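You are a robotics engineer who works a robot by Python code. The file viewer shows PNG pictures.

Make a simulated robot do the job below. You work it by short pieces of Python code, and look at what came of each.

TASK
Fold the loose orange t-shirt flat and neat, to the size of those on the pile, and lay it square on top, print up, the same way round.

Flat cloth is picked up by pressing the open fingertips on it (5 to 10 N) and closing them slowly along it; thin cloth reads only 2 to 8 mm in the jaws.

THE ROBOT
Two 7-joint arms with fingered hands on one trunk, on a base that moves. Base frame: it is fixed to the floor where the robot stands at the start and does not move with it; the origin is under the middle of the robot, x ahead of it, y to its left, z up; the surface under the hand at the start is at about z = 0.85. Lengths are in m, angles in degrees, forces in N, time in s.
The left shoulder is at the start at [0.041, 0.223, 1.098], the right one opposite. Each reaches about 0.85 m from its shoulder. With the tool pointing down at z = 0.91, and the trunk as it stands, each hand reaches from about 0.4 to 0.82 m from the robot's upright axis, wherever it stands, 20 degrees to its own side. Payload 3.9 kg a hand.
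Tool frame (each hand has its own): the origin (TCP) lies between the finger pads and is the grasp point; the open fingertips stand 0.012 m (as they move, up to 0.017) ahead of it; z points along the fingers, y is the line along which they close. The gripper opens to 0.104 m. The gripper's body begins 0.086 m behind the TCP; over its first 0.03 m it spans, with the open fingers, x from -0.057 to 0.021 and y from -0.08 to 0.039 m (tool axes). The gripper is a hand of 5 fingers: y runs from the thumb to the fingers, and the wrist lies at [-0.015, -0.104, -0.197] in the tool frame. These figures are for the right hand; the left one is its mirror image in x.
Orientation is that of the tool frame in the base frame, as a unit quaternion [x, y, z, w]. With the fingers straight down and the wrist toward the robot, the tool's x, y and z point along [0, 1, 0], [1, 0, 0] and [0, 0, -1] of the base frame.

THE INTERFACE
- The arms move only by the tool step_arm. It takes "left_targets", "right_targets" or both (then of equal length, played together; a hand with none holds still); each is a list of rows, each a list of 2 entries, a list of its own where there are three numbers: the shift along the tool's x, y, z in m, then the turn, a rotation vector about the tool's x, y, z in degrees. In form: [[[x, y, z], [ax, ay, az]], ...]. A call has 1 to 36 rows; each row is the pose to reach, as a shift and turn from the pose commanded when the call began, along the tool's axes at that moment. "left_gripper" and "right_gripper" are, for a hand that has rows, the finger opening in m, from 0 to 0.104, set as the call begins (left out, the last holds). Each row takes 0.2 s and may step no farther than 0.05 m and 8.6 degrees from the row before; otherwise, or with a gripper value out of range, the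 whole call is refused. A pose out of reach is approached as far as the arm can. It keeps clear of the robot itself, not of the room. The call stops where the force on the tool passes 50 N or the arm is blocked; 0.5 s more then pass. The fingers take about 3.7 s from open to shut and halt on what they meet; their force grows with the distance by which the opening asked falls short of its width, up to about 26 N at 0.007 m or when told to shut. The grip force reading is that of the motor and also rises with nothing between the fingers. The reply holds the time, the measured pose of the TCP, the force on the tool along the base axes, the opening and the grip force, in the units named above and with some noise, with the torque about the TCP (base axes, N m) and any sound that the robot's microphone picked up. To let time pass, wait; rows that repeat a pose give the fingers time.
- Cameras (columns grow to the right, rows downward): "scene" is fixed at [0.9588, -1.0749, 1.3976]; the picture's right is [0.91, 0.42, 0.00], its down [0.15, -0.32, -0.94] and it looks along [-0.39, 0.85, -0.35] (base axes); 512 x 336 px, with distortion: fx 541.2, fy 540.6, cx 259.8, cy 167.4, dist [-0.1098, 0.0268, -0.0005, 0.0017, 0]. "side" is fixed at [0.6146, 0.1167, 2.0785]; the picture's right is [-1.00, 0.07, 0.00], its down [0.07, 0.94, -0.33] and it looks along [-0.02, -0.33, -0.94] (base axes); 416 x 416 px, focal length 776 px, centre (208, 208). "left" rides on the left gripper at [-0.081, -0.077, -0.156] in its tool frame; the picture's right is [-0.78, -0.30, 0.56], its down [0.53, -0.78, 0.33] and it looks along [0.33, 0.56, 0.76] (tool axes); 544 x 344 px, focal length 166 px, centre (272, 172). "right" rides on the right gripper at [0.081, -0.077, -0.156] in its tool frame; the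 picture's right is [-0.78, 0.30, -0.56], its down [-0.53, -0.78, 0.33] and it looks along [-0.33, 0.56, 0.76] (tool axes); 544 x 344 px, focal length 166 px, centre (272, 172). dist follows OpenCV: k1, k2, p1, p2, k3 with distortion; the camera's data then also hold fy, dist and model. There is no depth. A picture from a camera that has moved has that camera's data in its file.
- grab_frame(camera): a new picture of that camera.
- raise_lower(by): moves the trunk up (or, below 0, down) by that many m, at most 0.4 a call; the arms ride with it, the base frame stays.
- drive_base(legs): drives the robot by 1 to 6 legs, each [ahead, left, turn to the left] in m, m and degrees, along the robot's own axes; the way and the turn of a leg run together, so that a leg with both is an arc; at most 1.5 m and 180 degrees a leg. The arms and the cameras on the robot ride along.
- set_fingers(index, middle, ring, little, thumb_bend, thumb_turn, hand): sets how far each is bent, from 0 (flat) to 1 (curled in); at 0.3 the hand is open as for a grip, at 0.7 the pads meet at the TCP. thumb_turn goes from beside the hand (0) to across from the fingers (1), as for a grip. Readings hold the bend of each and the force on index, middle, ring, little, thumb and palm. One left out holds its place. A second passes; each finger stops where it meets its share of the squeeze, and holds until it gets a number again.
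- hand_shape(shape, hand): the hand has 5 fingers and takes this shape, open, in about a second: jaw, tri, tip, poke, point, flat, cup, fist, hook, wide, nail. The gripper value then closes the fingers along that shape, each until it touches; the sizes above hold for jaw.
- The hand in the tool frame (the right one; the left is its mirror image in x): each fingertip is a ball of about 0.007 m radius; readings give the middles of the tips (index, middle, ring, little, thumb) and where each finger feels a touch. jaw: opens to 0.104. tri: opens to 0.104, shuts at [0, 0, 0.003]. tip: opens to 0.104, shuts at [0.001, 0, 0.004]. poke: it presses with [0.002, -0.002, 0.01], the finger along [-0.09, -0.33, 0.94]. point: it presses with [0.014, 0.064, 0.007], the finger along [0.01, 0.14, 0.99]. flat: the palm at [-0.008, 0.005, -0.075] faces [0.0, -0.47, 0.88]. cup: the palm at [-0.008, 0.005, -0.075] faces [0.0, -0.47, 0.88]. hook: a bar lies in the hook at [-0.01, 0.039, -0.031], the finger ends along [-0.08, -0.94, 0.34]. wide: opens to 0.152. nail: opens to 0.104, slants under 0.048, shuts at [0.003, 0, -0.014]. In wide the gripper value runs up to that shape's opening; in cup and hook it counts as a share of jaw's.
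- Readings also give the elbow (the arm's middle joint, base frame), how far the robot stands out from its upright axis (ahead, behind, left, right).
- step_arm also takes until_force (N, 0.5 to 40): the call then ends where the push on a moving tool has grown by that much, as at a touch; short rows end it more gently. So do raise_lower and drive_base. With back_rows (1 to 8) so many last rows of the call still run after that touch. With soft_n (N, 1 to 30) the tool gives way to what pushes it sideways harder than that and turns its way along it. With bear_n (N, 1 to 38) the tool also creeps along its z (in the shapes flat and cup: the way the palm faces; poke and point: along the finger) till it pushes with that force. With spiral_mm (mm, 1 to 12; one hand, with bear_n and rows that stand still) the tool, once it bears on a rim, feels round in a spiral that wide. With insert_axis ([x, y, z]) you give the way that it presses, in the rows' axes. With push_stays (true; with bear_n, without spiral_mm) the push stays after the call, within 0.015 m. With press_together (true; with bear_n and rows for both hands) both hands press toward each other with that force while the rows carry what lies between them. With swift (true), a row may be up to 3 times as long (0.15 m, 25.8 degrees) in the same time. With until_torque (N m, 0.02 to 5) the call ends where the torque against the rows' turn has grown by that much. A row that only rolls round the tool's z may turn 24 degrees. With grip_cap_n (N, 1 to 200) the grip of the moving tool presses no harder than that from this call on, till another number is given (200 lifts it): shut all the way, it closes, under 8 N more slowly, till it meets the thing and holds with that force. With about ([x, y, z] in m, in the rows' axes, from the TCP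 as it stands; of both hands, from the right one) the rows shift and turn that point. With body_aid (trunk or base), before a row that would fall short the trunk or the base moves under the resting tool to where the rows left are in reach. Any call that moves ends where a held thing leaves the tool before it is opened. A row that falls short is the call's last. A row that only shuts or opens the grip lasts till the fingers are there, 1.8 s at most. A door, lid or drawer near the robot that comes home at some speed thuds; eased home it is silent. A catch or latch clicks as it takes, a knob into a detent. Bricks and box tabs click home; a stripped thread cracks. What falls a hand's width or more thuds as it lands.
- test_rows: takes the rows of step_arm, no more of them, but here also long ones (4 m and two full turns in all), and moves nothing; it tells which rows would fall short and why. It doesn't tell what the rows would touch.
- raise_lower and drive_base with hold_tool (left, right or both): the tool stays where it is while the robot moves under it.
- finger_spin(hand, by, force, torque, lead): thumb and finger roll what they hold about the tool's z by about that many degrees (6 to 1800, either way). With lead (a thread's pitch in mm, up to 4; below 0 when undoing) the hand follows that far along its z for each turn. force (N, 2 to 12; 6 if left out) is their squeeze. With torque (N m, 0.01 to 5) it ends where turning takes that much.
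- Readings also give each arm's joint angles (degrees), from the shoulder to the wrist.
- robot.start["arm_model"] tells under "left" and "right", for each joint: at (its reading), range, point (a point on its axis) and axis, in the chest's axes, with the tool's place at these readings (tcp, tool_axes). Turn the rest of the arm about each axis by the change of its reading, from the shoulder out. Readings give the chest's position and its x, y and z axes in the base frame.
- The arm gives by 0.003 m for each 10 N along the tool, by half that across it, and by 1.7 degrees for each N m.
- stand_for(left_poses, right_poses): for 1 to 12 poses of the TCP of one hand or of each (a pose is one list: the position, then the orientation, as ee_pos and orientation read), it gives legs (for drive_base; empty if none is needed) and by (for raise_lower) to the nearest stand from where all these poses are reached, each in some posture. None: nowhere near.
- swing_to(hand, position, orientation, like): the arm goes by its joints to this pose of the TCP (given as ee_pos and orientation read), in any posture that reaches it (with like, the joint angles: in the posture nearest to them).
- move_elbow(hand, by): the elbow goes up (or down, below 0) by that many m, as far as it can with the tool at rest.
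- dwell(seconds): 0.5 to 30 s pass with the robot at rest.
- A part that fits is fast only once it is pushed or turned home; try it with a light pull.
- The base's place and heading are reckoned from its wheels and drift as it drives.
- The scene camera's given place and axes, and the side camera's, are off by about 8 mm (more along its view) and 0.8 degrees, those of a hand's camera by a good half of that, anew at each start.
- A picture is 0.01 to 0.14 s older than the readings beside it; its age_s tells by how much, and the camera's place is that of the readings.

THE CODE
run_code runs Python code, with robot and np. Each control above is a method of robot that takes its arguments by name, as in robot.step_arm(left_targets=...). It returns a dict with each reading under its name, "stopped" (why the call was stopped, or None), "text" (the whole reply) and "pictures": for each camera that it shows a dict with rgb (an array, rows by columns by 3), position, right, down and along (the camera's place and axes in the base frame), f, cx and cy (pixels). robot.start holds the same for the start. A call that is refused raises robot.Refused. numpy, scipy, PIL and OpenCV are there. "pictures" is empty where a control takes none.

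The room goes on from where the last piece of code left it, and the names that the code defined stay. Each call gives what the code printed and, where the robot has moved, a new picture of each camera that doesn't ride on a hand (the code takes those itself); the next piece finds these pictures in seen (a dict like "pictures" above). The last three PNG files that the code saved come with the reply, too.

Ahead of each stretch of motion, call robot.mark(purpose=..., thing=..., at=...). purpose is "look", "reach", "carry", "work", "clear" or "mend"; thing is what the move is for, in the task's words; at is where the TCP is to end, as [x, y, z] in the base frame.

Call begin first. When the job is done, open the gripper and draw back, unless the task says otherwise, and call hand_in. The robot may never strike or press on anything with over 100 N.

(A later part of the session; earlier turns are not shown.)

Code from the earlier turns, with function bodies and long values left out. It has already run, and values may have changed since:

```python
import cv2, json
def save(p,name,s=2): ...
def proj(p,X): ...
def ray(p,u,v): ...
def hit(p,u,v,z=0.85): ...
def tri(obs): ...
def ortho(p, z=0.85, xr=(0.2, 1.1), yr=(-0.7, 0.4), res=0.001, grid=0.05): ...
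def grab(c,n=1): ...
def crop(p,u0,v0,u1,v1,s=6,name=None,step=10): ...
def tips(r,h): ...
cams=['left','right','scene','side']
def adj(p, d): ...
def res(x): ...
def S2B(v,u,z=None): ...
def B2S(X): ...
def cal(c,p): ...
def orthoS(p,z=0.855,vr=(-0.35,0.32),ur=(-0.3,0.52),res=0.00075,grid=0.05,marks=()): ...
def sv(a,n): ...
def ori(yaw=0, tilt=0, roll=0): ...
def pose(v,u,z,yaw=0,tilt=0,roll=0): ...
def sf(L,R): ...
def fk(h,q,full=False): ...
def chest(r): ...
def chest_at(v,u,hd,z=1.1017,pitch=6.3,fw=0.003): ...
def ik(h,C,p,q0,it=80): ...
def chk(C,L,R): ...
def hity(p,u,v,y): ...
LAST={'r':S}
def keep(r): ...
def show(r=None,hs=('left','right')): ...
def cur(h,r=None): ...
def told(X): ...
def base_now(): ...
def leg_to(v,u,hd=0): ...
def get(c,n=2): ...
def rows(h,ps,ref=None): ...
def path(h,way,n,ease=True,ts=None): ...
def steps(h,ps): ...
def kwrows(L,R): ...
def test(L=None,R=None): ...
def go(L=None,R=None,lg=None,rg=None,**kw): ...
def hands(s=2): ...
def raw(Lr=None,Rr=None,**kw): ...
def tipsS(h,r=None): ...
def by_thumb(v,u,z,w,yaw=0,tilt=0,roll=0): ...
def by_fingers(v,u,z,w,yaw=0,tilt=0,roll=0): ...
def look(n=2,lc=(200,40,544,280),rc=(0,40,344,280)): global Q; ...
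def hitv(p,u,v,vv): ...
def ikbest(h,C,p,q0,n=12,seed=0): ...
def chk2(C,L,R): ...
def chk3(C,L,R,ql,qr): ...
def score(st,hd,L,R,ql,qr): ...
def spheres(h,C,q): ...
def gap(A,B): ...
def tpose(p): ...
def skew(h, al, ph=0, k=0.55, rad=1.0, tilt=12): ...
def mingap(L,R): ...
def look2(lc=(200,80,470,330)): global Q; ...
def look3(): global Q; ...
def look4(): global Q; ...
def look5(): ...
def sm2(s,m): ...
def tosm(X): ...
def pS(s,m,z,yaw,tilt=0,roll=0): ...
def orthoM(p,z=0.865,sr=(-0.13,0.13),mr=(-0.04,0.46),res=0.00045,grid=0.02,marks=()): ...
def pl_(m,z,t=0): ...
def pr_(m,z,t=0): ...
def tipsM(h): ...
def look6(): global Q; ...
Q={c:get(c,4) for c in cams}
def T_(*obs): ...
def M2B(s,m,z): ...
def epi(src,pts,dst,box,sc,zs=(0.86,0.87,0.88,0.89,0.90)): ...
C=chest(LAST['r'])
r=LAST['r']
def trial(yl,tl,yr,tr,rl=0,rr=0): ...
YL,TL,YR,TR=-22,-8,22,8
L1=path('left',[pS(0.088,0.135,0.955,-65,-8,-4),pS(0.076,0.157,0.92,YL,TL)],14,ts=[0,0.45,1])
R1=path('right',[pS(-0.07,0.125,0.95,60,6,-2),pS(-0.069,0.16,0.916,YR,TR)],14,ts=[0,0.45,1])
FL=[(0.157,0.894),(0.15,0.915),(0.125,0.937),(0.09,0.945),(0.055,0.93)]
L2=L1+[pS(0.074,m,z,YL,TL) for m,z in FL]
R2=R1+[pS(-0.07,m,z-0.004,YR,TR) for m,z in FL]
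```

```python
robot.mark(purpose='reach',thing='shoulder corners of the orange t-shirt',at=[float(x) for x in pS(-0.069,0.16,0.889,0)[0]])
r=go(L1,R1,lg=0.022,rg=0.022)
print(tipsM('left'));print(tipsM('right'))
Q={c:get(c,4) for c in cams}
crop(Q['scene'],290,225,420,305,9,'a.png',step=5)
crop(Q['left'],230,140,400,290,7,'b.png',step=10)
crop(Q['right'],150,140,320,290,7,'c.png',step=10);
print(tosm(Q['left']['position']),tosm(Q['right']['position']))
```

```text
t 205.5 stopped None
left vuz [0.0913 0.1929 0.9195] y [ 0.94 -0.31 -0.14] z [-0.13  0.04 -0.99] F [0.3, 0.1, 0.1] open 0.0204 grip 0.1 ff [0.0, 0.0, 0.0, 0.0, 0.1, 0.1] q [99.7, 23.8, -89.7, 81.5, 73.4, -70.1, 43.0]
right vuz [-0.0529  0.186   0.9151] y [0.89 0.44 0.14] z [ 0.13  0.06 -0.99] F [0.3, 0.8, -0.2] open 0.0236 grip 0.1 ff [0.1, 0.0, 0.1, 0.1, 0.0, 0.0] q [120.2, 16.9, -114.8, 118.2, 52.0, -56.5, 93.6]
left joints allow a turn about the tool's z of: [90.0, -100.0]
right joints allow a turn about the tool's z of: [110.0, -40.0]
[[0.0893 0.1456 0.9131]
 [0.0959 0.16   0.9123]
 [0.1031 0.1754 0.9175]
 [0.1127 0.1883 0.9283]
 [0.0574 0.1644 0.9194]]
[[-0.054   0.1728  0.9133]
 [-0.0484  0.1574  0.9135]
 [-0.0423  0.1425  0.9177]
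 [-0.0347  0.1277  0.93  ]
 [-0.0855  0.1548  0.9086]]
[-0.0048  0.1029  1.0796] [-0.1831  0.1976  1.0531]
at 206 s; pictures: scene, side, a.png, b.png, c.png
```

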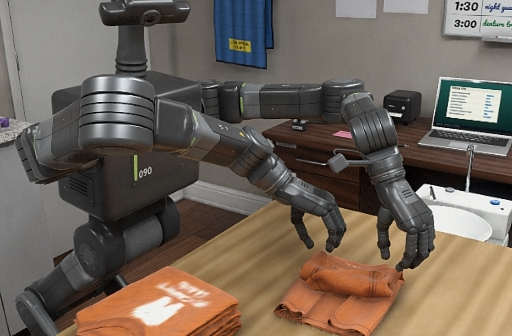

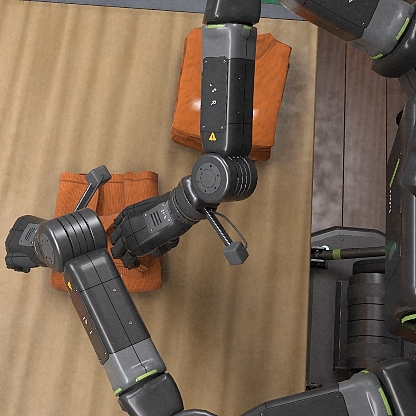

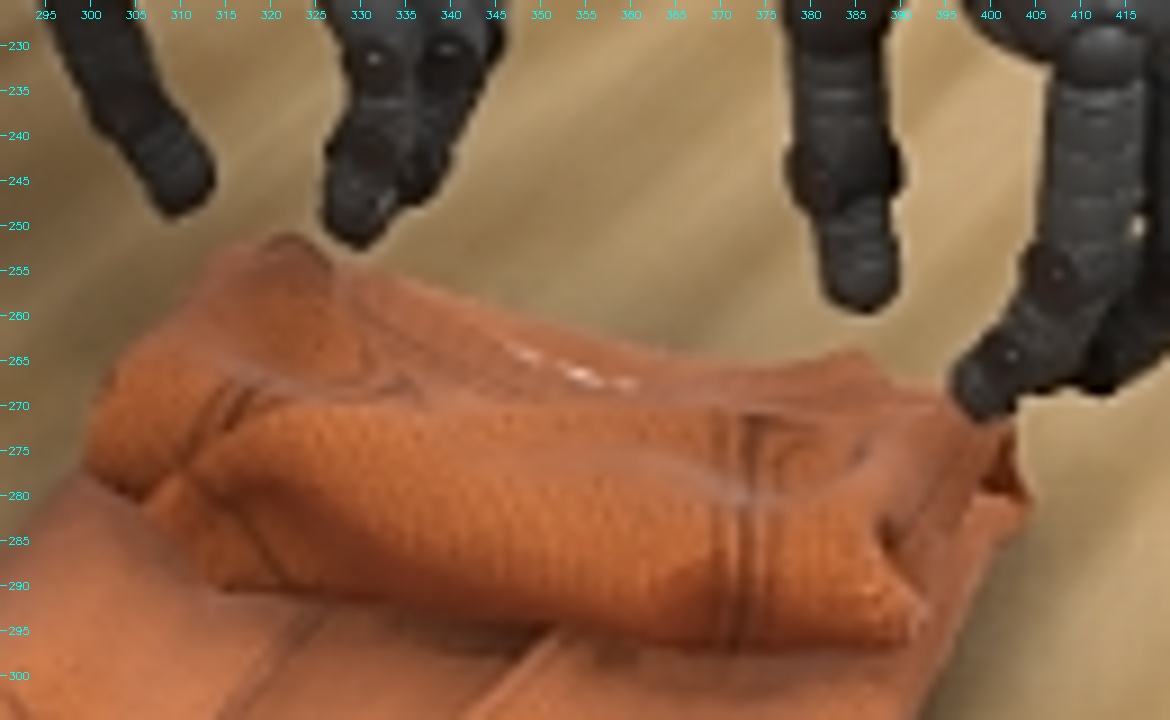

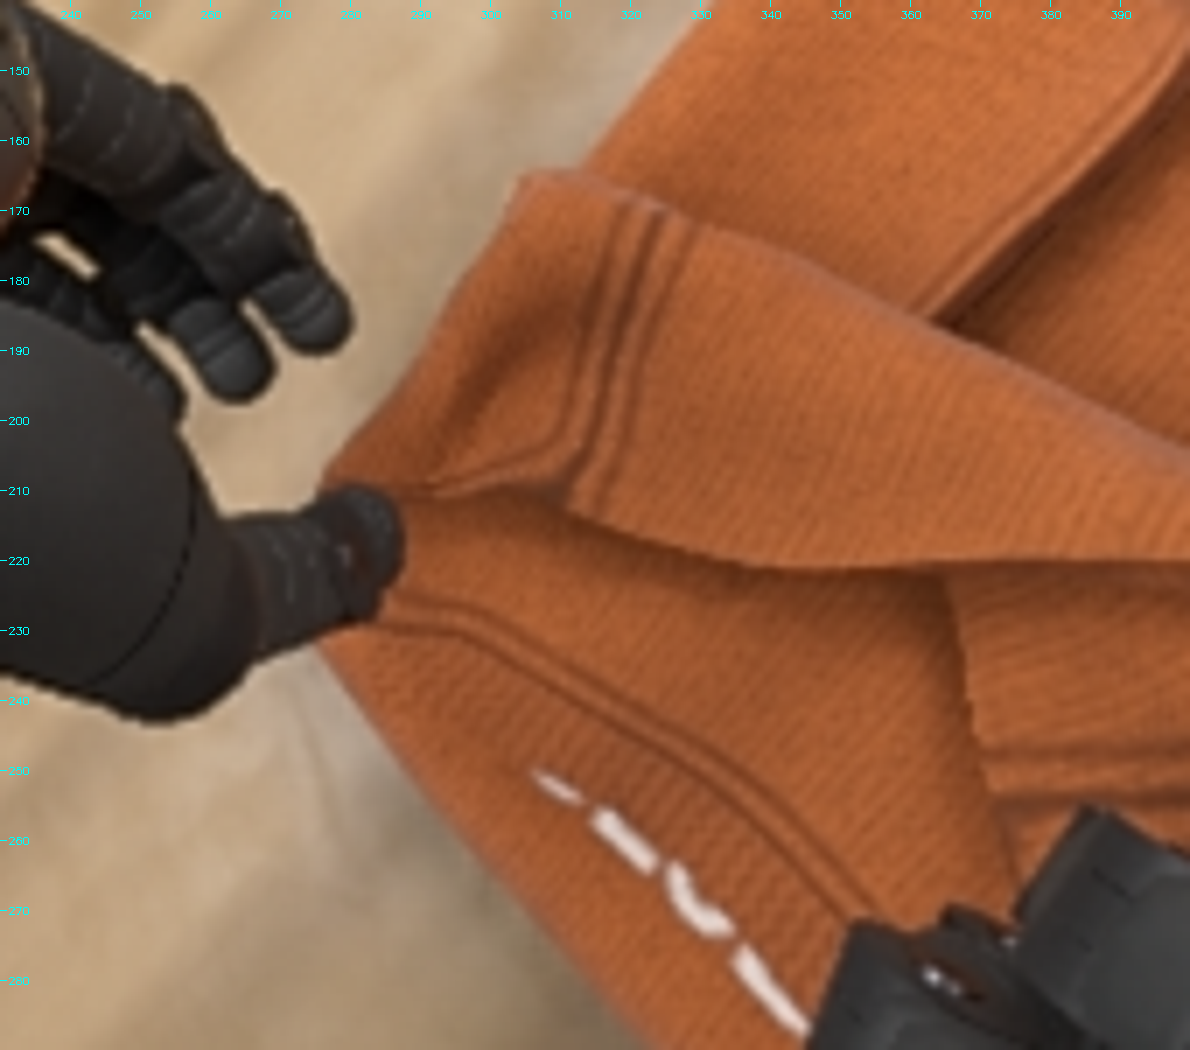

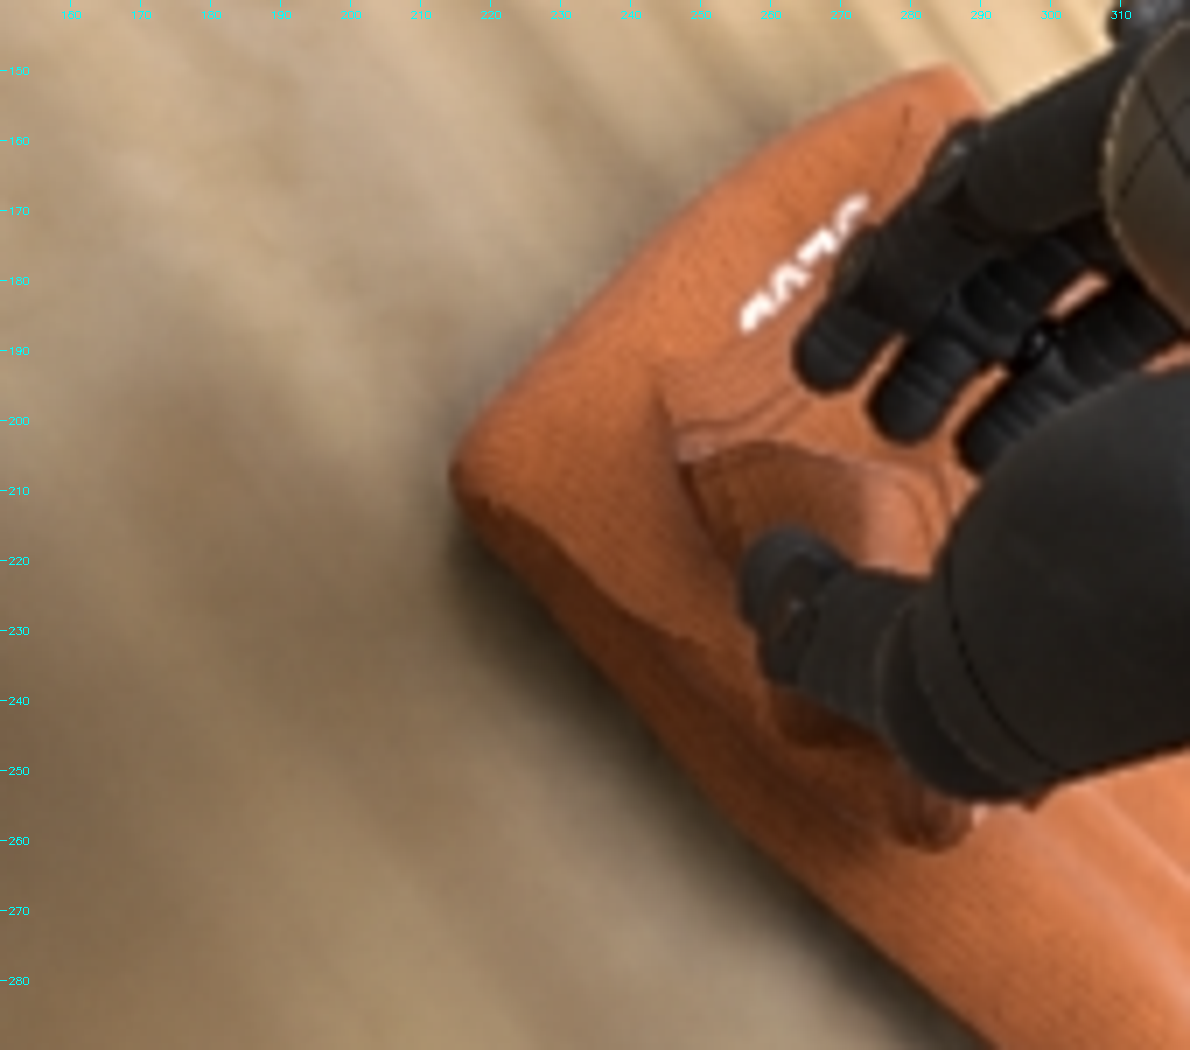

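```python
pl=pS(0.076,0.152,0.893,YL,TL);pr=pS(-0.068,0.158,0.889,YR,TR)
r=go(path('left',[pl],4),path('right',[pr],4))
r=go([pl]*5,[pr]*5,lg=0.0,rg=0.0)
robot.mark(purpose='work',thing='collar end of the orange t-shirt',at=[float(x) for x in pS(-0.07,0.05,0.925,0)[0]])
r=go(path('left',[pS(0.076,0.143,0.915,YL,TL)],4),path('right',[pS(-0.069,0.148,0.912,YR,TR)],4))
def look7(sb=(270,215,430,336)):
    global Q
    Q={c:get(c,3) for c in cams}
    crop(Q['scene'],*sb,7,'a.png',step=10)
    sv(np.hstack([crop(Q['left'],220,110,420,330,3,step=0),crop(Q['right'],150,110,350,330,3,step=0)]),'b.png')
    sv(orthoM(Q['side'],z=0.872,mr=(-0.06,0.26),res=0.00033),'c.png')
look7()
```

```text
t 206.8 stopped None
left vuz [0.0922 0.188  0.8927] y [ 0.94 -0.3  -0.14] z [-0.13  0.04 -0.99] F [0.3, 0.1, 0.0] open 0.0204 grip 0.1 ff [0.1, 0.0, 0.0, 0.0, 0.0, 0.0] q [98.4, 23.0, -92.3, 81.1, 72.0, -67.4, 45.0]
right vuz [-0.0523  0.1837  0.8896] y [0.89 0.44 0.14] z [ 0.12  0.07 -0.99] F [0.1, 0.4, -0.4] open 0.0236 grip 0.0 ff [0.0, 0.0, 0.0, 0.0, 0.0, 0.0] q [117.4, 16.6, -116.8, 118.2, 47.2, -55.9, 96.3]
left joints allow a turn about the tool's z of: [80.0, -100.0]
right joints allow a turn about the tool's z of: [110.0, -50.0]
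t 208.3 stopped None
left vuz [0.0918 0.1887 0.8935] y [ 0.94 -0.31 -0.14] z [-0.13  0.04 -0.99] F [0.3, 0.1, -0.1] open 0.0 grip 26.1 ff [0.0, 0.0, 0.0, 0.0, 0.0, 0.0] q [98.4, 23.2, -92.1, 81.2, 72.3, -67.3, 44.3]
right vuz [-0.0515  0.1841  0.8886] y [0.89 0.44 0.14] z [ 0.13  0.06 -0.99] F [0.4, 0.7, -0.2] open 0.0 grip 1.1 ff [0.0, 0.0, 0.1, 0.0, 0.1, 0.0] q [117.4, 16.3, -116.9, 118.0, 47.2, -56.2, 96.1]
left joints allow a turn about the tool's z of: [80.0, -100.0]
right joints allow a turn about the tool's z of: [110.0, -50.0]
t 209.9 stopped None
left vuz [0.0932 0.1797 0.915 ] y [ 0.94 -0.3  -0.14] z [-0.13  0.04 -0.99] F [0.2, 0.3, -0.2] open 0.0 grip 26.4 ff [0.0, 0.1, 0.0, 0.0, 0.1, 0.0] q [100.1, 21.6, -90.8, 79.8, 73.6, -69.7, 44.3]
right vuz [-0.0523  0.1736  0.9125] y [0.89 0.44 0.13] z [ 0.12  0.05 -0.99] F [0.5, 0.4, -0.7] open 0.0 grip 26.3 ff [0.0, 0.0, 0.0, 0.1, 0.1, 0.0] q [120.7, 18.8, -115.6, 119.2, 52.3, -55.6, 92.5]
left joints allow a turn about the tool's z of: [80.0, -100.0]
right joints allow a turn about the tool's z of: [110.0, -40.0]
at 210 s; pictures: scene, side, a.png, b.png, c.png
```

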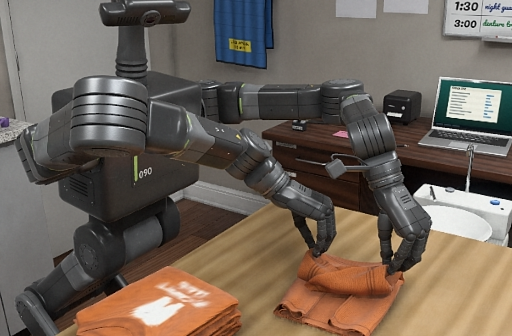

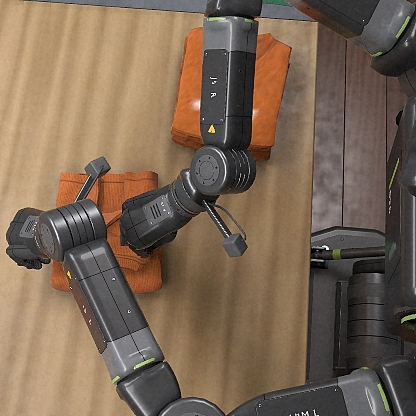

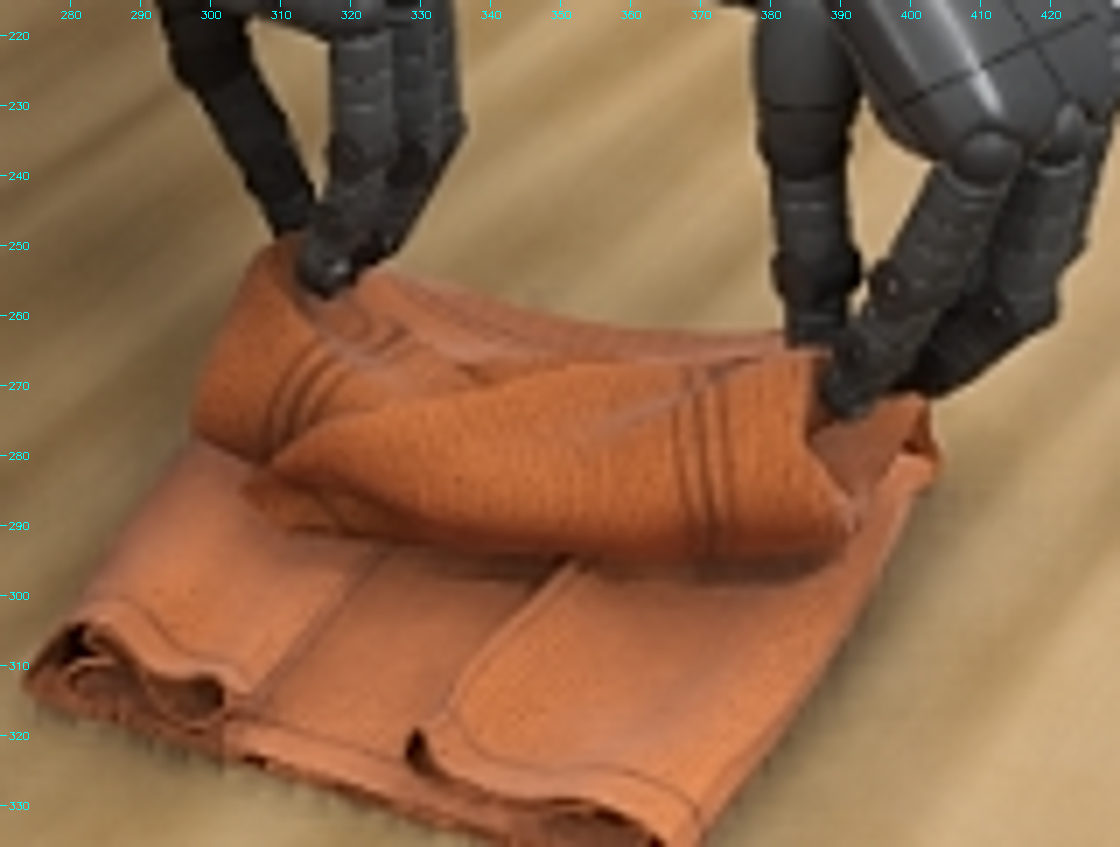

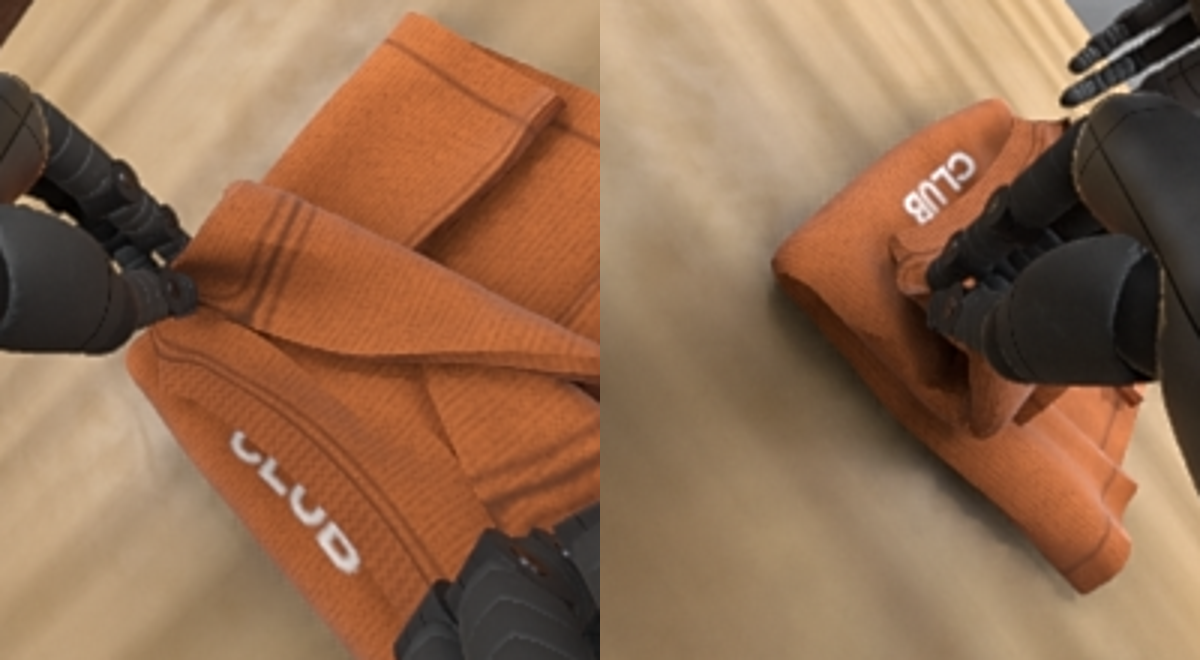

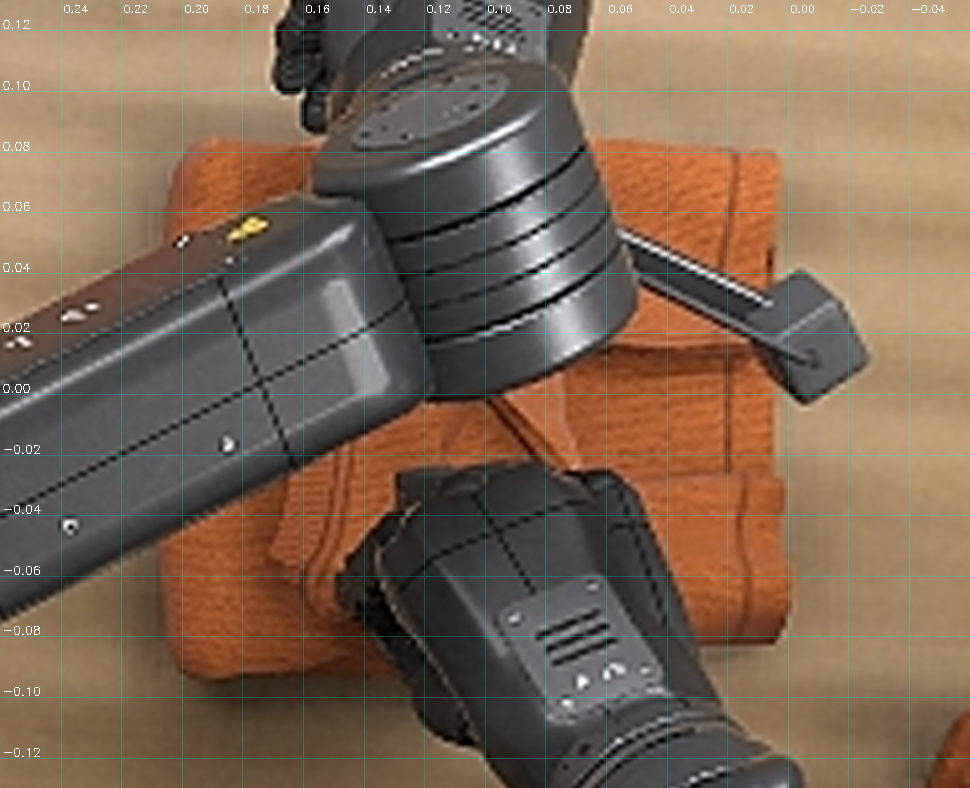

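```python
FL=[(0.122,0.940,5),(0.092,0.951,14),(0.066,0.944,22),(0.052,0.933,27)]
L1=path('left',[pS(0.077,m,z+0.001,YL,TL,ro) for m,z,ro in FL],10);R1=path('right',[pS(-0.071,m+0.004,z-0.002,YR,TR,ro) for m,z,ro in FL],10)
print(steps('left',L1),mingap(L1,R1));print(robot.test_rows(**kwrows(L1,R1))['text'][:100])
C=chest(LAST['r']);q=LAST['r']['right_joint angles']
for p_ in R1: q=ik('right',C,p_,q,20)[0]
print(np.round(q),[(np.round(B2S(s[0]),3).tolist(),s[1]) for s in spheres('right',C,q)[0][:11]])
```

```text
(np.float64(0.014), np.float64(3.9)) [0.033, 0.033, 0.033, 0.031, 0.025, 0.018, 0.012, 0.006, 0.002, -0.0]
every row is in reach
left fingertips at the last pose, as now bent (base frame): [[0.805, -0.336, 0
[101.  54. -98. 120.  73. -35.  57.] [([-0.255, -0.334, 1.112], 0.055), ([-0.228, -0.281, 1.106], 0.055), ([-0.2, -0.227, 1.101], 0.055), ([-0.172, -0.174, 1.095], 0.055), ([-0.144, -0.12, 1.089], 0.055), ([-0.116, -0.067, 1.084], 0.055), ([-0.381, -0.183, 1.104], 0.06), ([-0.339, -0.233, 1.107], 0.06), ([-0.297, -0.284, 1.109], 0.06), ([-0.255, -0.334, 1.112], 0.06), ([-0.116, -0.066, 1.084], 0.055)]
at 210 s; pictures: scene, side
```

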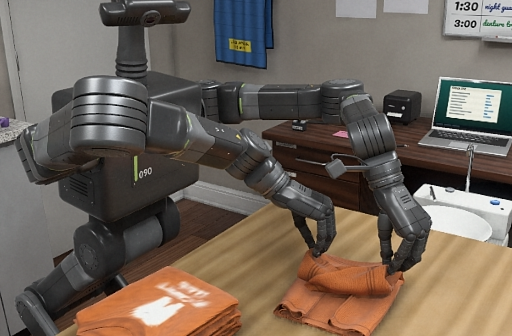

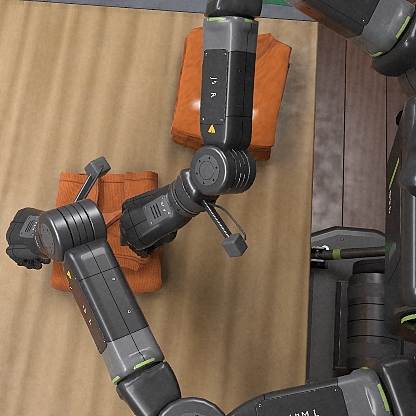

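```python
def flip(dl,dr,k,yl=0,yr=0):
    FL=[(0.122,0.940,5,0.3),(0.092,0.951,14,0.65),(0.066,0.944,22,0.9),(0.052,0.933,27,1)]
    return (path('left',[pS(0.077,m,z+0.001,YL+yl*f,TL+dl*f,ro*k) for m,z,ro,f in FL],10),path('right',[pS(-0.071,m+0.004,z-0.002,YR+yr*f,TR+dr*f,ro*k) for m,z,ro,f in FL],10))
for o in [(-10,8,1),(-10,8,0.75),(0,0,0.6),(-12,4,0.8),(-10,8,0.8,10,-10),(-8,8,0.8,-8,0)]:
    L1,R1=flip(*o);print(o,mingap(L1,R1),robot.test_rows(**kwrows(L1,R1))['text'][:25])
```

```text
(-10, 8, 1) [0.034, 0.035, 0.036, 0.037, 0.036, 0.035, 0.034, 0.032, 0.028, 0.025] every row is in reach
lef
(-10, 8, 0.75) [0.034, 0.035, 0.037, 0.038, 0.038, 0.038, 0.038, 0.037, 0.037, 0.036] every row is in reach
lef
(0, 0, 0.6) [0.033, 0.034, 0.034, 0.033, 0.032, 0.028, 0.024, 0.021, 0.018, 0.016] every row is in reach
lef
(-12, 4, 0.8) [0.034, 0.035, 0.036, 0.037, 0.036, 0.036, 0.035, 0.035, 0.034, 0.033] every row is in reach
lef
(-10, 8, 0.8, 10, -10) [0.034, 0.035, 0.037, 0.038, 0.039, 0.04, 0.041, 0.041, 0.041, 0.041] every row is in reach
lef
(-8, 8, 0.8, -8, 0) [0.034, 0.035, 0.037, 0.038, 0.037, 0.034, 0.029, 0.024, 0.02, 0.016] every row is in reach
lef
at 210 s; pictures: scene, side
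```

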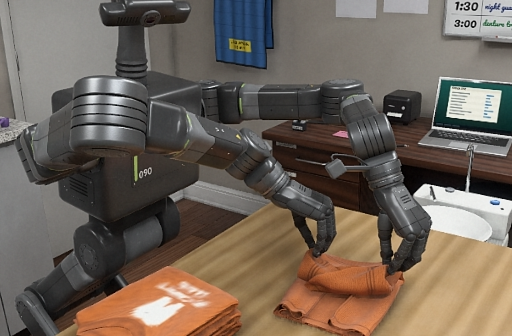

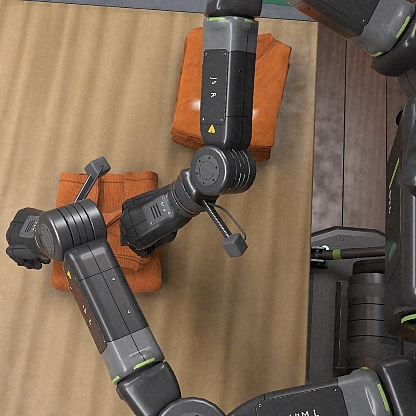

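```python
L1,R1=flip(-10,4,0.85,6,-6);print(mingap(L1,R1))
r=go(L1,R1)
look7()
```

```text
[0.034, 0.035, 0.036, 0.036, 0.036, 0.036, 0.036, 0.036, 0.035, 0.035]
t 213.2 stopped None
left vuz [0.1005 0.0874 0.9343] y [ 0.93 -0.19 -0.31] z [-0.2   0.44 -0.88] F [0.2, 0.3, -0.1] open 0.0 grip 26.2 ff [0.1, 0.0, 0.0, 0.1, 0.0, 0.1] q [104.1, -13.4, -96.4, 39.9, 73.7, -87.2, 31.0]
right vuz [-0.0473  0.0815  0.9304] y [0.92 0.33 0.21] z [ 0.05  0.43 -0.9 ] F [1.4, -0.6, -0.6] open 0.0 grip 26.3 ff [0.0, 0.0, 0.0, 0.1, 0.0, 0.1] q [115.6, 49.9, -116.2, 127.0, 45.3, -34.0, 90.3]
left joints allow a turn about the tool's z of: [40.0, -20.0]
right joints allow a turn about the tool's z of: [100.0, -130.0]
at 213 s; pictures: scene, side, a.png, b.png, c.png
```

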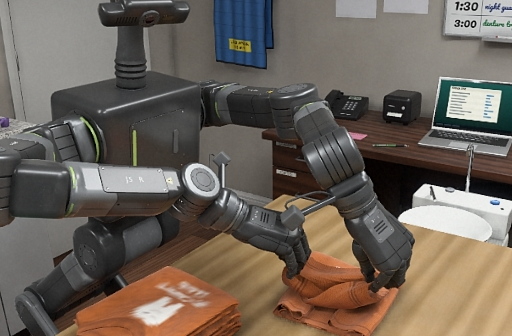

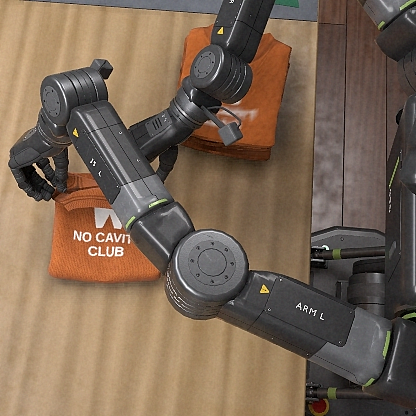

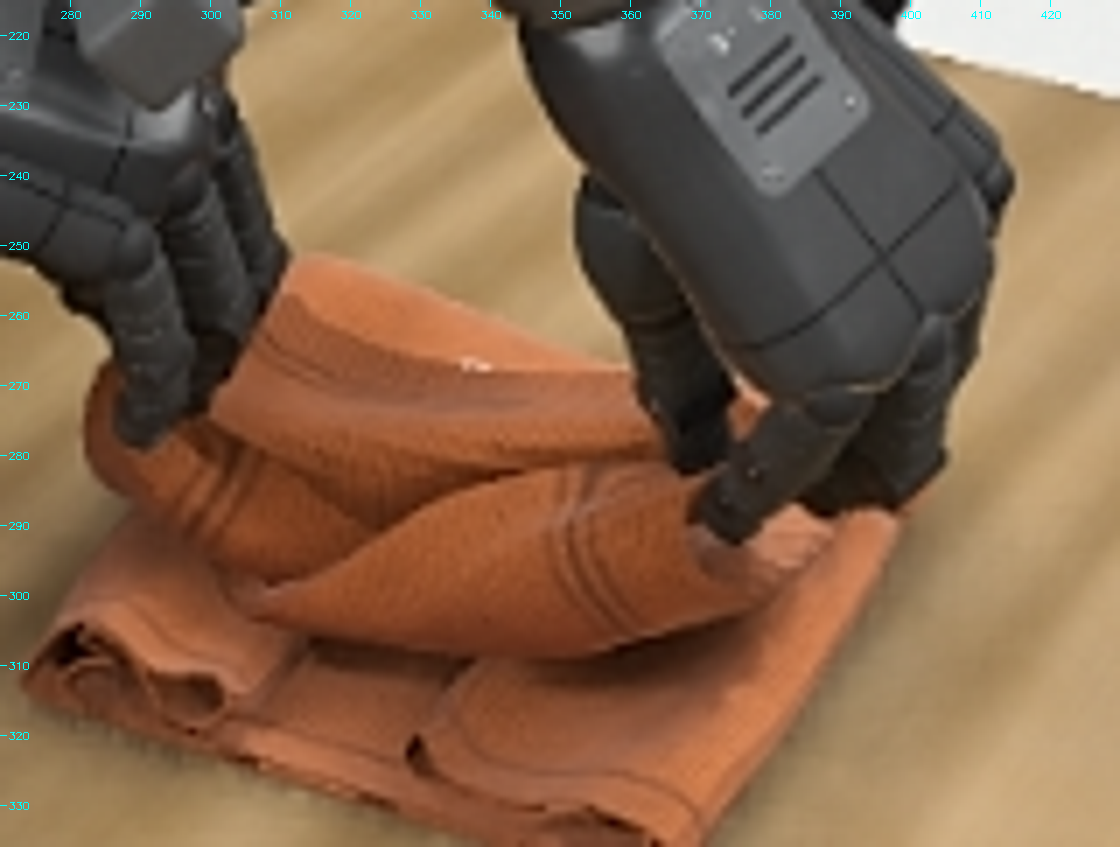

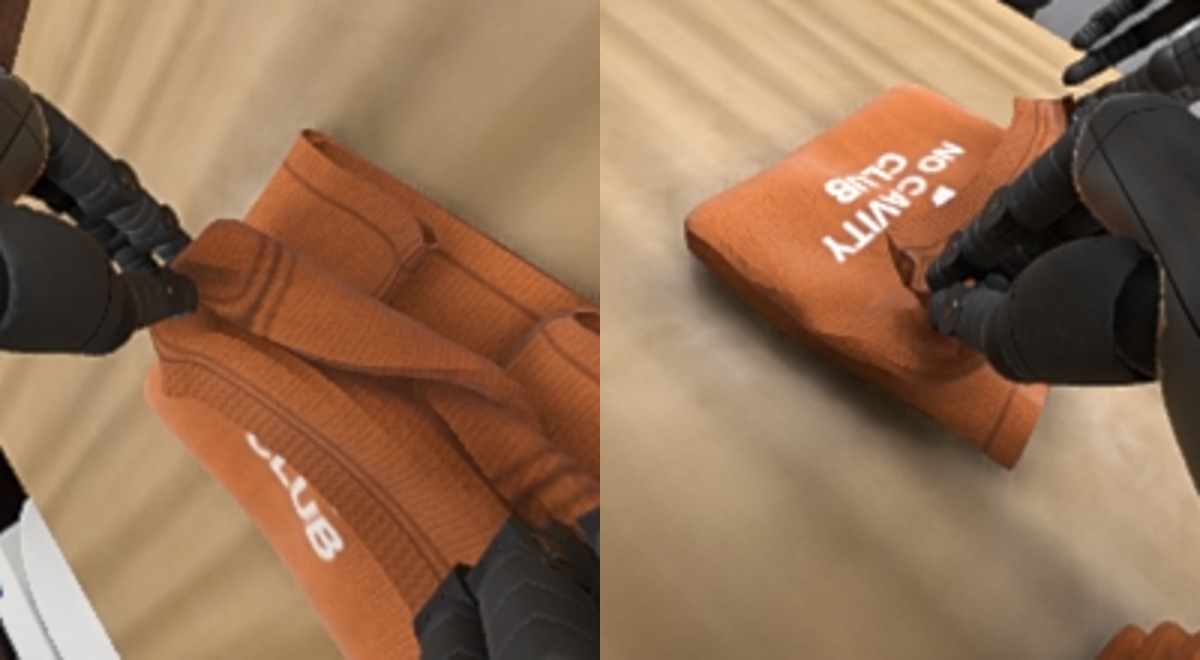

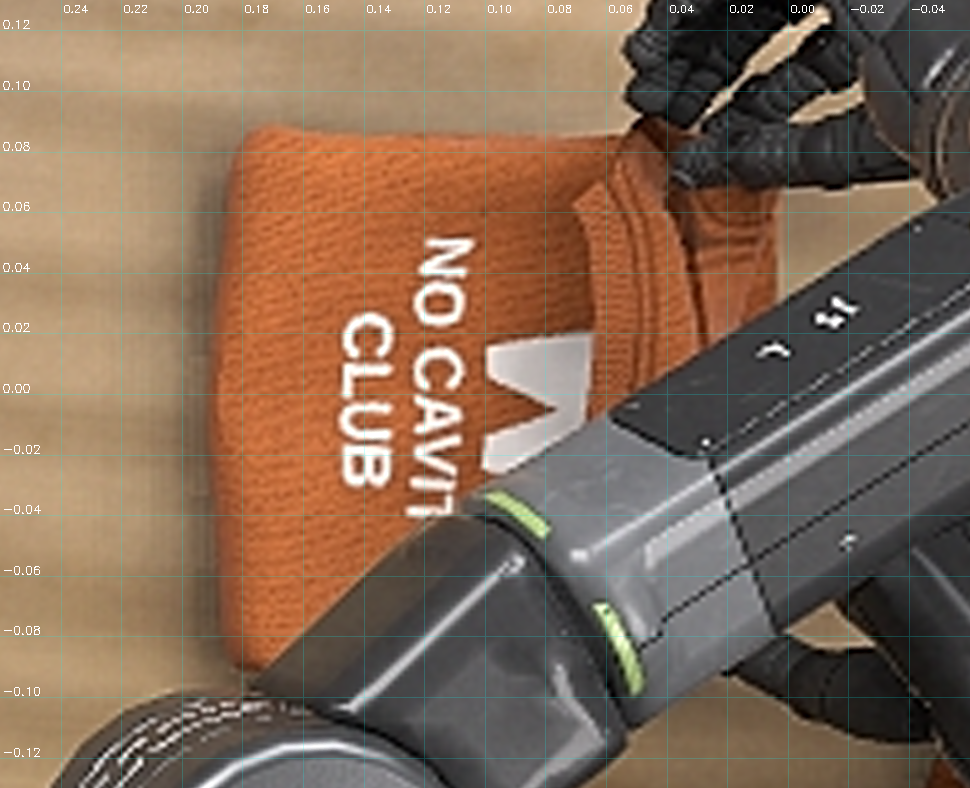

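```python
def flip2(W_,n=10,yl=-16,tl=-18,yr=16,tr=12):
    return (path('left',[pS(0.077,m,z+0.001,yl,tl,ro) for m,z,ro in W_],n),path('right',[pS(-0.071,m+0.004,z-0.002,yr,tr,ro) for m,z,ro in W_],n))
C=chest(LAST['r'])
for W_,kw in [([(0.07,0.945,35),(0.088,0.962,50)],{}),([(0.07,0.945,38),(0.085,0.965,60)],{}),([(0.07,0.945,38),(0.085,0.965,60)],dict(yl=0,yr=5)),([(0.07,0.945,38),(0.085,0.965,60)],dict(yl=0,tl=-25,yr=5,tr=15))]:
    L1,R1=flip2(W_,**kw);ql=LAST['r']['left_joint angles'];qr=LAST['r']['right_joint angles']
    for a,b in zip(L1,R1): ql=ik('left',C,a,ql,20)[0];qr=ik('right',C,b,qr,20)[0]
    print(steps('left',L1),mingap(L1,R1),np.round(ql),np.round(qr));print(robot.test_rows(**kwrows(L1,R1))['text'][:330].split('left fingertips')[0])
    print(min(s[0][2]-s[1] for s in spheres('right',C,qr)[0][:12]),min(s[0][2]-s[1] for s in spheres('left',C,ql)[0]))
```

```text
(np.float64(0.006), np.float64(3.5)) [0.034, 0.033, 0.031, 0.03, 0.026, 0.02, 0.015, 0.01, 0.007, 0.004] [ 105.  -17. -103.   43.   61.  -97.   21.] [  98.   54. -101.  119.   73.  -13.   68.]
every row is in reach

0.9855937267201044 0.9468233990562239
(np.float64(0.006), np.float64(5.2)) [0.034, 0.032, 0.03, 0.028, 0.021, 0.012, 0.005, -0.001, -0.006, -0.009] [ 104.  -21. -105.   41.   54.  -99.   17.] [ 114.   50. -127.  115.   68.   11.   83.]
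every row is in reach

0.9661759856685218 0.9494032172192386
(np.float64(0.006), np.float64(5.2)) [0.035, 0.036, 0.037, 0.053, 0.073, 0.069, 0.069, 0.063, 0.05, 0.053] [ 97. -23. -99.   2.  44. -98.   8.] [ 80.  57. -86. 124.  36. -17. 105.]
left hand would fall short: row 5, 6, 7, 8, 9, 10 (row 5: joint 2 at its end (1 is at the shoulder); short by 0.006 m and 6.0 degrees; no clear posture reaches the last pose from here; it does with the base 0.1 m ahead and 0.0 to the left; it does with the tool turned by [-9.0, -14.0, -25.0] degrees about the base axes; with bod
0.9661759789262122 0.9489209289642209
(np.float64(0.006), np.float64(5.2)) [0.036, 0.038, 0.065, 0.055, 0.072, 0.062, 0.053, 0.045, 0.037, 0.032] [ 101.  -22. -105.   16.   57. -106.   10.] [ 77.  57. -84. 124.  29. -16. 108.]
left hand would fall short: row 4, 5, 6, 7, 8, 9, 10 (row 4: joint 2 at its end (1 is at the shoulder); short by 0.006 m and 6.0 degrees; no clear posture reaches the last pose from here; it does with the base 0.071 m ahead and -0.071 to the left; it does with the tool turned by [-12.0, -14.0, -23.0] degrees about the base axes;
0.9623636068805025 0.950626027187244
at 213 s; pictures: scene, side
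```

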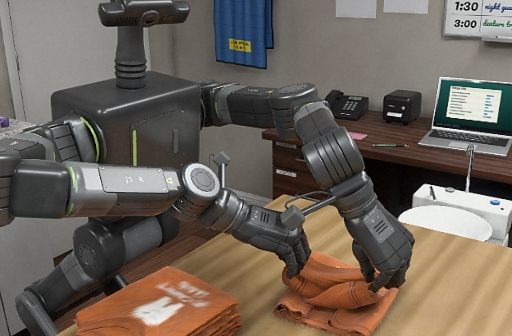

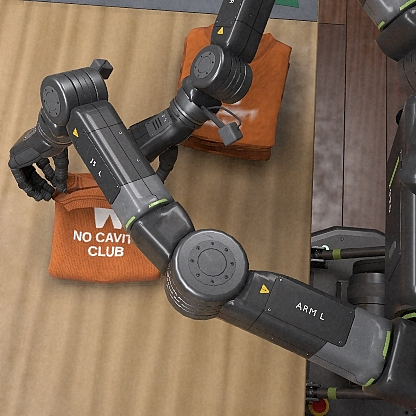

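```python
import itertools
def ends(h,p,C,n=4):
    q=LAST['r'][h+'_joint angles']
    for a in path(h,[p],n,ease=False): o=ik(h,C,a,q,20);q=o[0]
    return o
Ls=[];Rs=[]
for yl,tl in itertools.product((-26,-16,-8),(-10,-18,-28)):
    o=ends('left',pS(0.077,0.088,0.963,yl,tl,52),C);Ls.append(((yl,tl),o))
for yr,tr in itertools.product((-10,0,10,20),(12,22,30)):
    o=ends('right',pS(-0.071,0.092,0.96,yr,tr,52),C);Rs.append(((yr,tr),o))
for k,o in Ls: print(k,np.round(o[0]),o[1:],[round(float(gap(spheres('left',C,o[0])[0],spheres('right',C,o2[0])[0])),3) for k2,o2 in Rs])
for k,o in Rs: print(k,np.round(o[0]),o[1:])
```

```text
(-26, -10) [ 109.   -9. -107.   65.   57.  -91.   31.] (np.float64(2.4246445420395207e-16), np.float64(1.5522463968786933e-14), np.float64(14.194586554149746), array([ 0.59080425, -0.08859663,  1.16495068])) [-0.008, -0.001, 0.004, -0.021, -0.016, -0.011, -0.03, -0.028, -0.025, -0.032, -0.034, -0.033]
(-26, -18) [ 108.  -12. -105.   57.   61.  -92.   21.] (np.float64(2.4873781269328544e-16), np.float64(8.153681057346447e-15), np.float64(11.292410435647286), array([ 0.58547201, -0.10423178,  1.1582141 ])) [0.0, 0.007, 0.013, -0.014, -0.008, -0.003, -0.024, -0.02, -0.016, -0.027, -0.027, -0.025]
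(-26, -28) [ 106.  -17. -104.   43.   65.  -94.    7.] (np.float64(1.8107721364984798e-16), np.float64(1.6109467845866214e-14), np.float64(5.89675084296389), array([ 0.57326936, -0.13216106,  1.14539575])) [0.012, 0.02, 0.025, -0.002, 0.005, 0.01, -0.012, -0.007, -0.003, -0.018, -0.016, -0.013]
(-16, -10) [ 107.  -15. -107.   53.   59.  -96.   32.] (np.float64(3.574035584062971e-16), np.float64(1.925505017489572e-14), np.float64(8.419152044794268), array([ 0.57918037, -0.1189995 ,  1.15311194])) [0.024, 0.03, 0.036, 0.011, 0.016, 0.021, -0.0, 0.003, 0.007, -0.007, -0.006, -0.004]
(-16, -18) [ 106.  -18. -105.   43.   62.  -96.   21.] (np.float64(1.5154773039150995e-16), np.float64(2.3784630173648572e-14), np.float64(5.002226513137423), array([ 0.57089795, -0.13646953,  1.14427339])) [0.032, 0.039, 0.044, 0.018, 0.024, 0.028, 0.006, 0.01, 0.014, -0.002, 0.001, 0.003]
(-16, -28) [ 102.  -23. -102.   22.   62.  -97.    4.] (np.float64(0.03366352694628164), np.float64(3.2514432880673767), np.float64(0.0), array([ 0.5570725 , -0.16098814,  1.12604406])) [0.041, 0.043, 0.045, 0.034, 0.04, 0.041, 0.019, 0.026, 0.032, 0.006, 0.012, 0.017]
(-8, -10) [ 105.  -20. -107.   41.   59.  -99.   31.] (np.float64(1.7306420745133761e-16), np.float64(1.671612528169568e-14), np.float64(2.93003600270265), array([ 0.56538763, -0.14651425,  1.13918377])) [0.024, 0.031, 0.038, 0.019, 0.025, 0.031, 0.015, 0.021, 0.026, 0.013, 0.018, 0.02]
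(-8, -18) [ 103.  -23. -104.   27.   59.  -99.   18.] (np.float64(0.02161195066983507), np.float64(2.090709393703187), np.float64(0.0), array([ 0.55706446, -0.16081658,  1.12728879])) [0.032, 0.043, 0.042, 0.036, 0.041, 0.042, 0.03, 0.036, 0.041, 0.019, 0.023, 0.027]
(-8, -28) [ 100.  -23. -101.    2.   59.  -97.    0.] (np.float64(0.1283040321102145), np.float64(11.666801105559523), np.float64(0.0), array([ 0.5579458 , -0.16115379,  1.11378908])) [0.068, 0.07, 0.069, 0.062, 0.064, 0.066, 0.054, 0.057, 0.059, 0.048, 0.05, 0.053]
(-10, 12) [ 84.  52. -88. 134.  17. -49. 127.] (np.float64(1.0103182026100663e-16), np.float64(9.471438354615504e-14), np.float64(9.805435094139625), array([ 0.38750792, -0.68597325,  1.05189808]))
(-10, 22) [ 77.  52. -86. 136.   1. -50. 127.] (np.float64(3.5381555418772976e-16), np.float64(3.4565988102686366e-14), np.float64(8.425037508070261), array([ 0.38070439, -0.68476201,  1.02705382]))
(-10, 30) [ 71.  52. -85. 136. -12. -50. 127.] (np.float64(1.9329521701561158e-16), np.float64(3.385881291188998e-14), np.float64(8.316674708326474), array([ 0.37392085, -0.68294985,  1.00759638]))
(0, 12) [ 87.  55. -91. 129.  26. -32. 116.] (np.float64(2.665835984225005e-16), np.float64(2.9140336670152086e-14), np.float64(14.902734364095977), array([ 0.37527451, -0.69481645,  1.06446115]))
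(0, 22) [ 77.  56. -85. 131.   8. -32. 119.] (np.float64(2.5172027167143304e-16), np.float64(1.7986675310084053e-14), np.float64(13.28467469159267), array([ 0.36469232, -0.69531874,  1.03457975]))
(0, 30) [ 70.  55. -81. 131.  -6. -31. 122.] (np.float64(3.3450938666784586e-16), np.float64(1.8168247992284353e-14), np.float64(12.999184233284808), array([ 0.35509404, -0.69359305,  1.01021501]))
(10, 12) [ 95.  55. -99. 123.  45. -17.  97.] (np.float64(2.3592239273284576e-16), np.float64(2.7957252158287384e-14), np.float64(21.322683583568846), array([ 0.37610425, -0.69620616,  1.0890718 ]))
(10, 22) [ 82.  57. -88. 124.  23. -16. 105.] (np.float64(1.3947004136484323e-16), np.float64(5.666423630096992e-15), np.float64(19.6116437075559), array([ 0.36255518, -0.6992534 ,  1.04925402]))
(10, 30) [ 70.  57. -80. 125.   7. -14. 110.] (np.float64(2.6981503274991466e-16), np.float64(3.4219972018153176e-14), np.float64(19.23422418474499), array([ 0.3504028 , -0.69749985,  1.01600463]))
(20, 12) [ 123.   44. -135.  115.   69.   11.   82.] (np.float64(2.7239025516254847e-16), np.float64(2.7696067678370967e-14), np.float64(11.64204684576444), array([ 0.40359123, -0.66082892,  1.197205  ]))
(20, 22) [ 100.   54. -109.  117.   50.    3.   83.] (np.float64(2.268710597756992e-16), np.float64(2.919465724465378e-14), np.float64(27.04608718020856), array([ 0.3805637 , -0.69378357,  1.10532084]))
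(20, 30) [ 83.  56. -93. 117.  30.   2.  90.] (np.float64(1.65117975324408e-16), np.float64(1.2317912251366247e-14), np.float64(26.64815348988202), array([ 0.36540144, -0.69842489,  1.0529158 ]))
at 213 s; pictures: none, as the robot has not moved
```

```python
L1=path('left',[pS(0.077,0.072,0.947,-15,-17,35),pS(0.077,0.092,0.964,-14,-16,50)],10)
R1=path('right',[pS(-0.071,0.075,0.944,6,13,35),pS(-0.071,0.095,0.961,0,14,50)],10)
print(steps('left',L1),steps('right',R1),mingap(L1,R1));t=robot.test_rows(**kwrows(L1,R1))['text'];print(t.split('left fingertips')[0])
if t.startswith('every'):
    robot.mark(purpose='mend',thing='collar half of the orange t-shirt',at=[float(x) for x in R1[-1][0]])
    r=go(L1,R1);print(np.round(B2S(r['right_elbow']),3))
    look7((270,205,430,336))
```

```text
(np.float64(0.006), np.float64(3.6)) (np.float64(0.006), np.float64(3.5)) [0.035, 0.035, 0.035, 0.036, 0.036, 0.035, 0.032, 0.029, 0.027, 0.025]
every row is in reach

t 215.9 stopped None
left vuz [0.0976 0.1287 0.9637] y [ 0.94 -0.17 -0.28] z [-0.04  0.79 -0.62] F [0.1, 0.2, 0.0] open 0.0 grip 26.7 ff [0.1, 0.0, 0.1, 0.1, 0.0, 0.1] q [103.2, -15.3, -97.3, 45.8, 53.9, -99.9, 23.0]
right vuz [-0.0511  0.12    0.9617] y [0.97 0.08 0.24] z [ 0.09  0.78 -0.62] F [2.7, -1.5, -0.7] open 0.0 grip 25.9 ff [0.1, 0.0, 0.1, 0.1, 0.0, 0.0] q [94.1, 53.7, -98.1, 130.3, 20.4, -33.6, 122.6]
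left joints allow a turn about the tool's z of: [40.0, -30.0]
right joints allow a turn about the tool's z of: [90.0, -130.0]
[-0.257 -0.336  1.088]
at 216 s; pictures: scene, side, a.png, b.png, c.png
```

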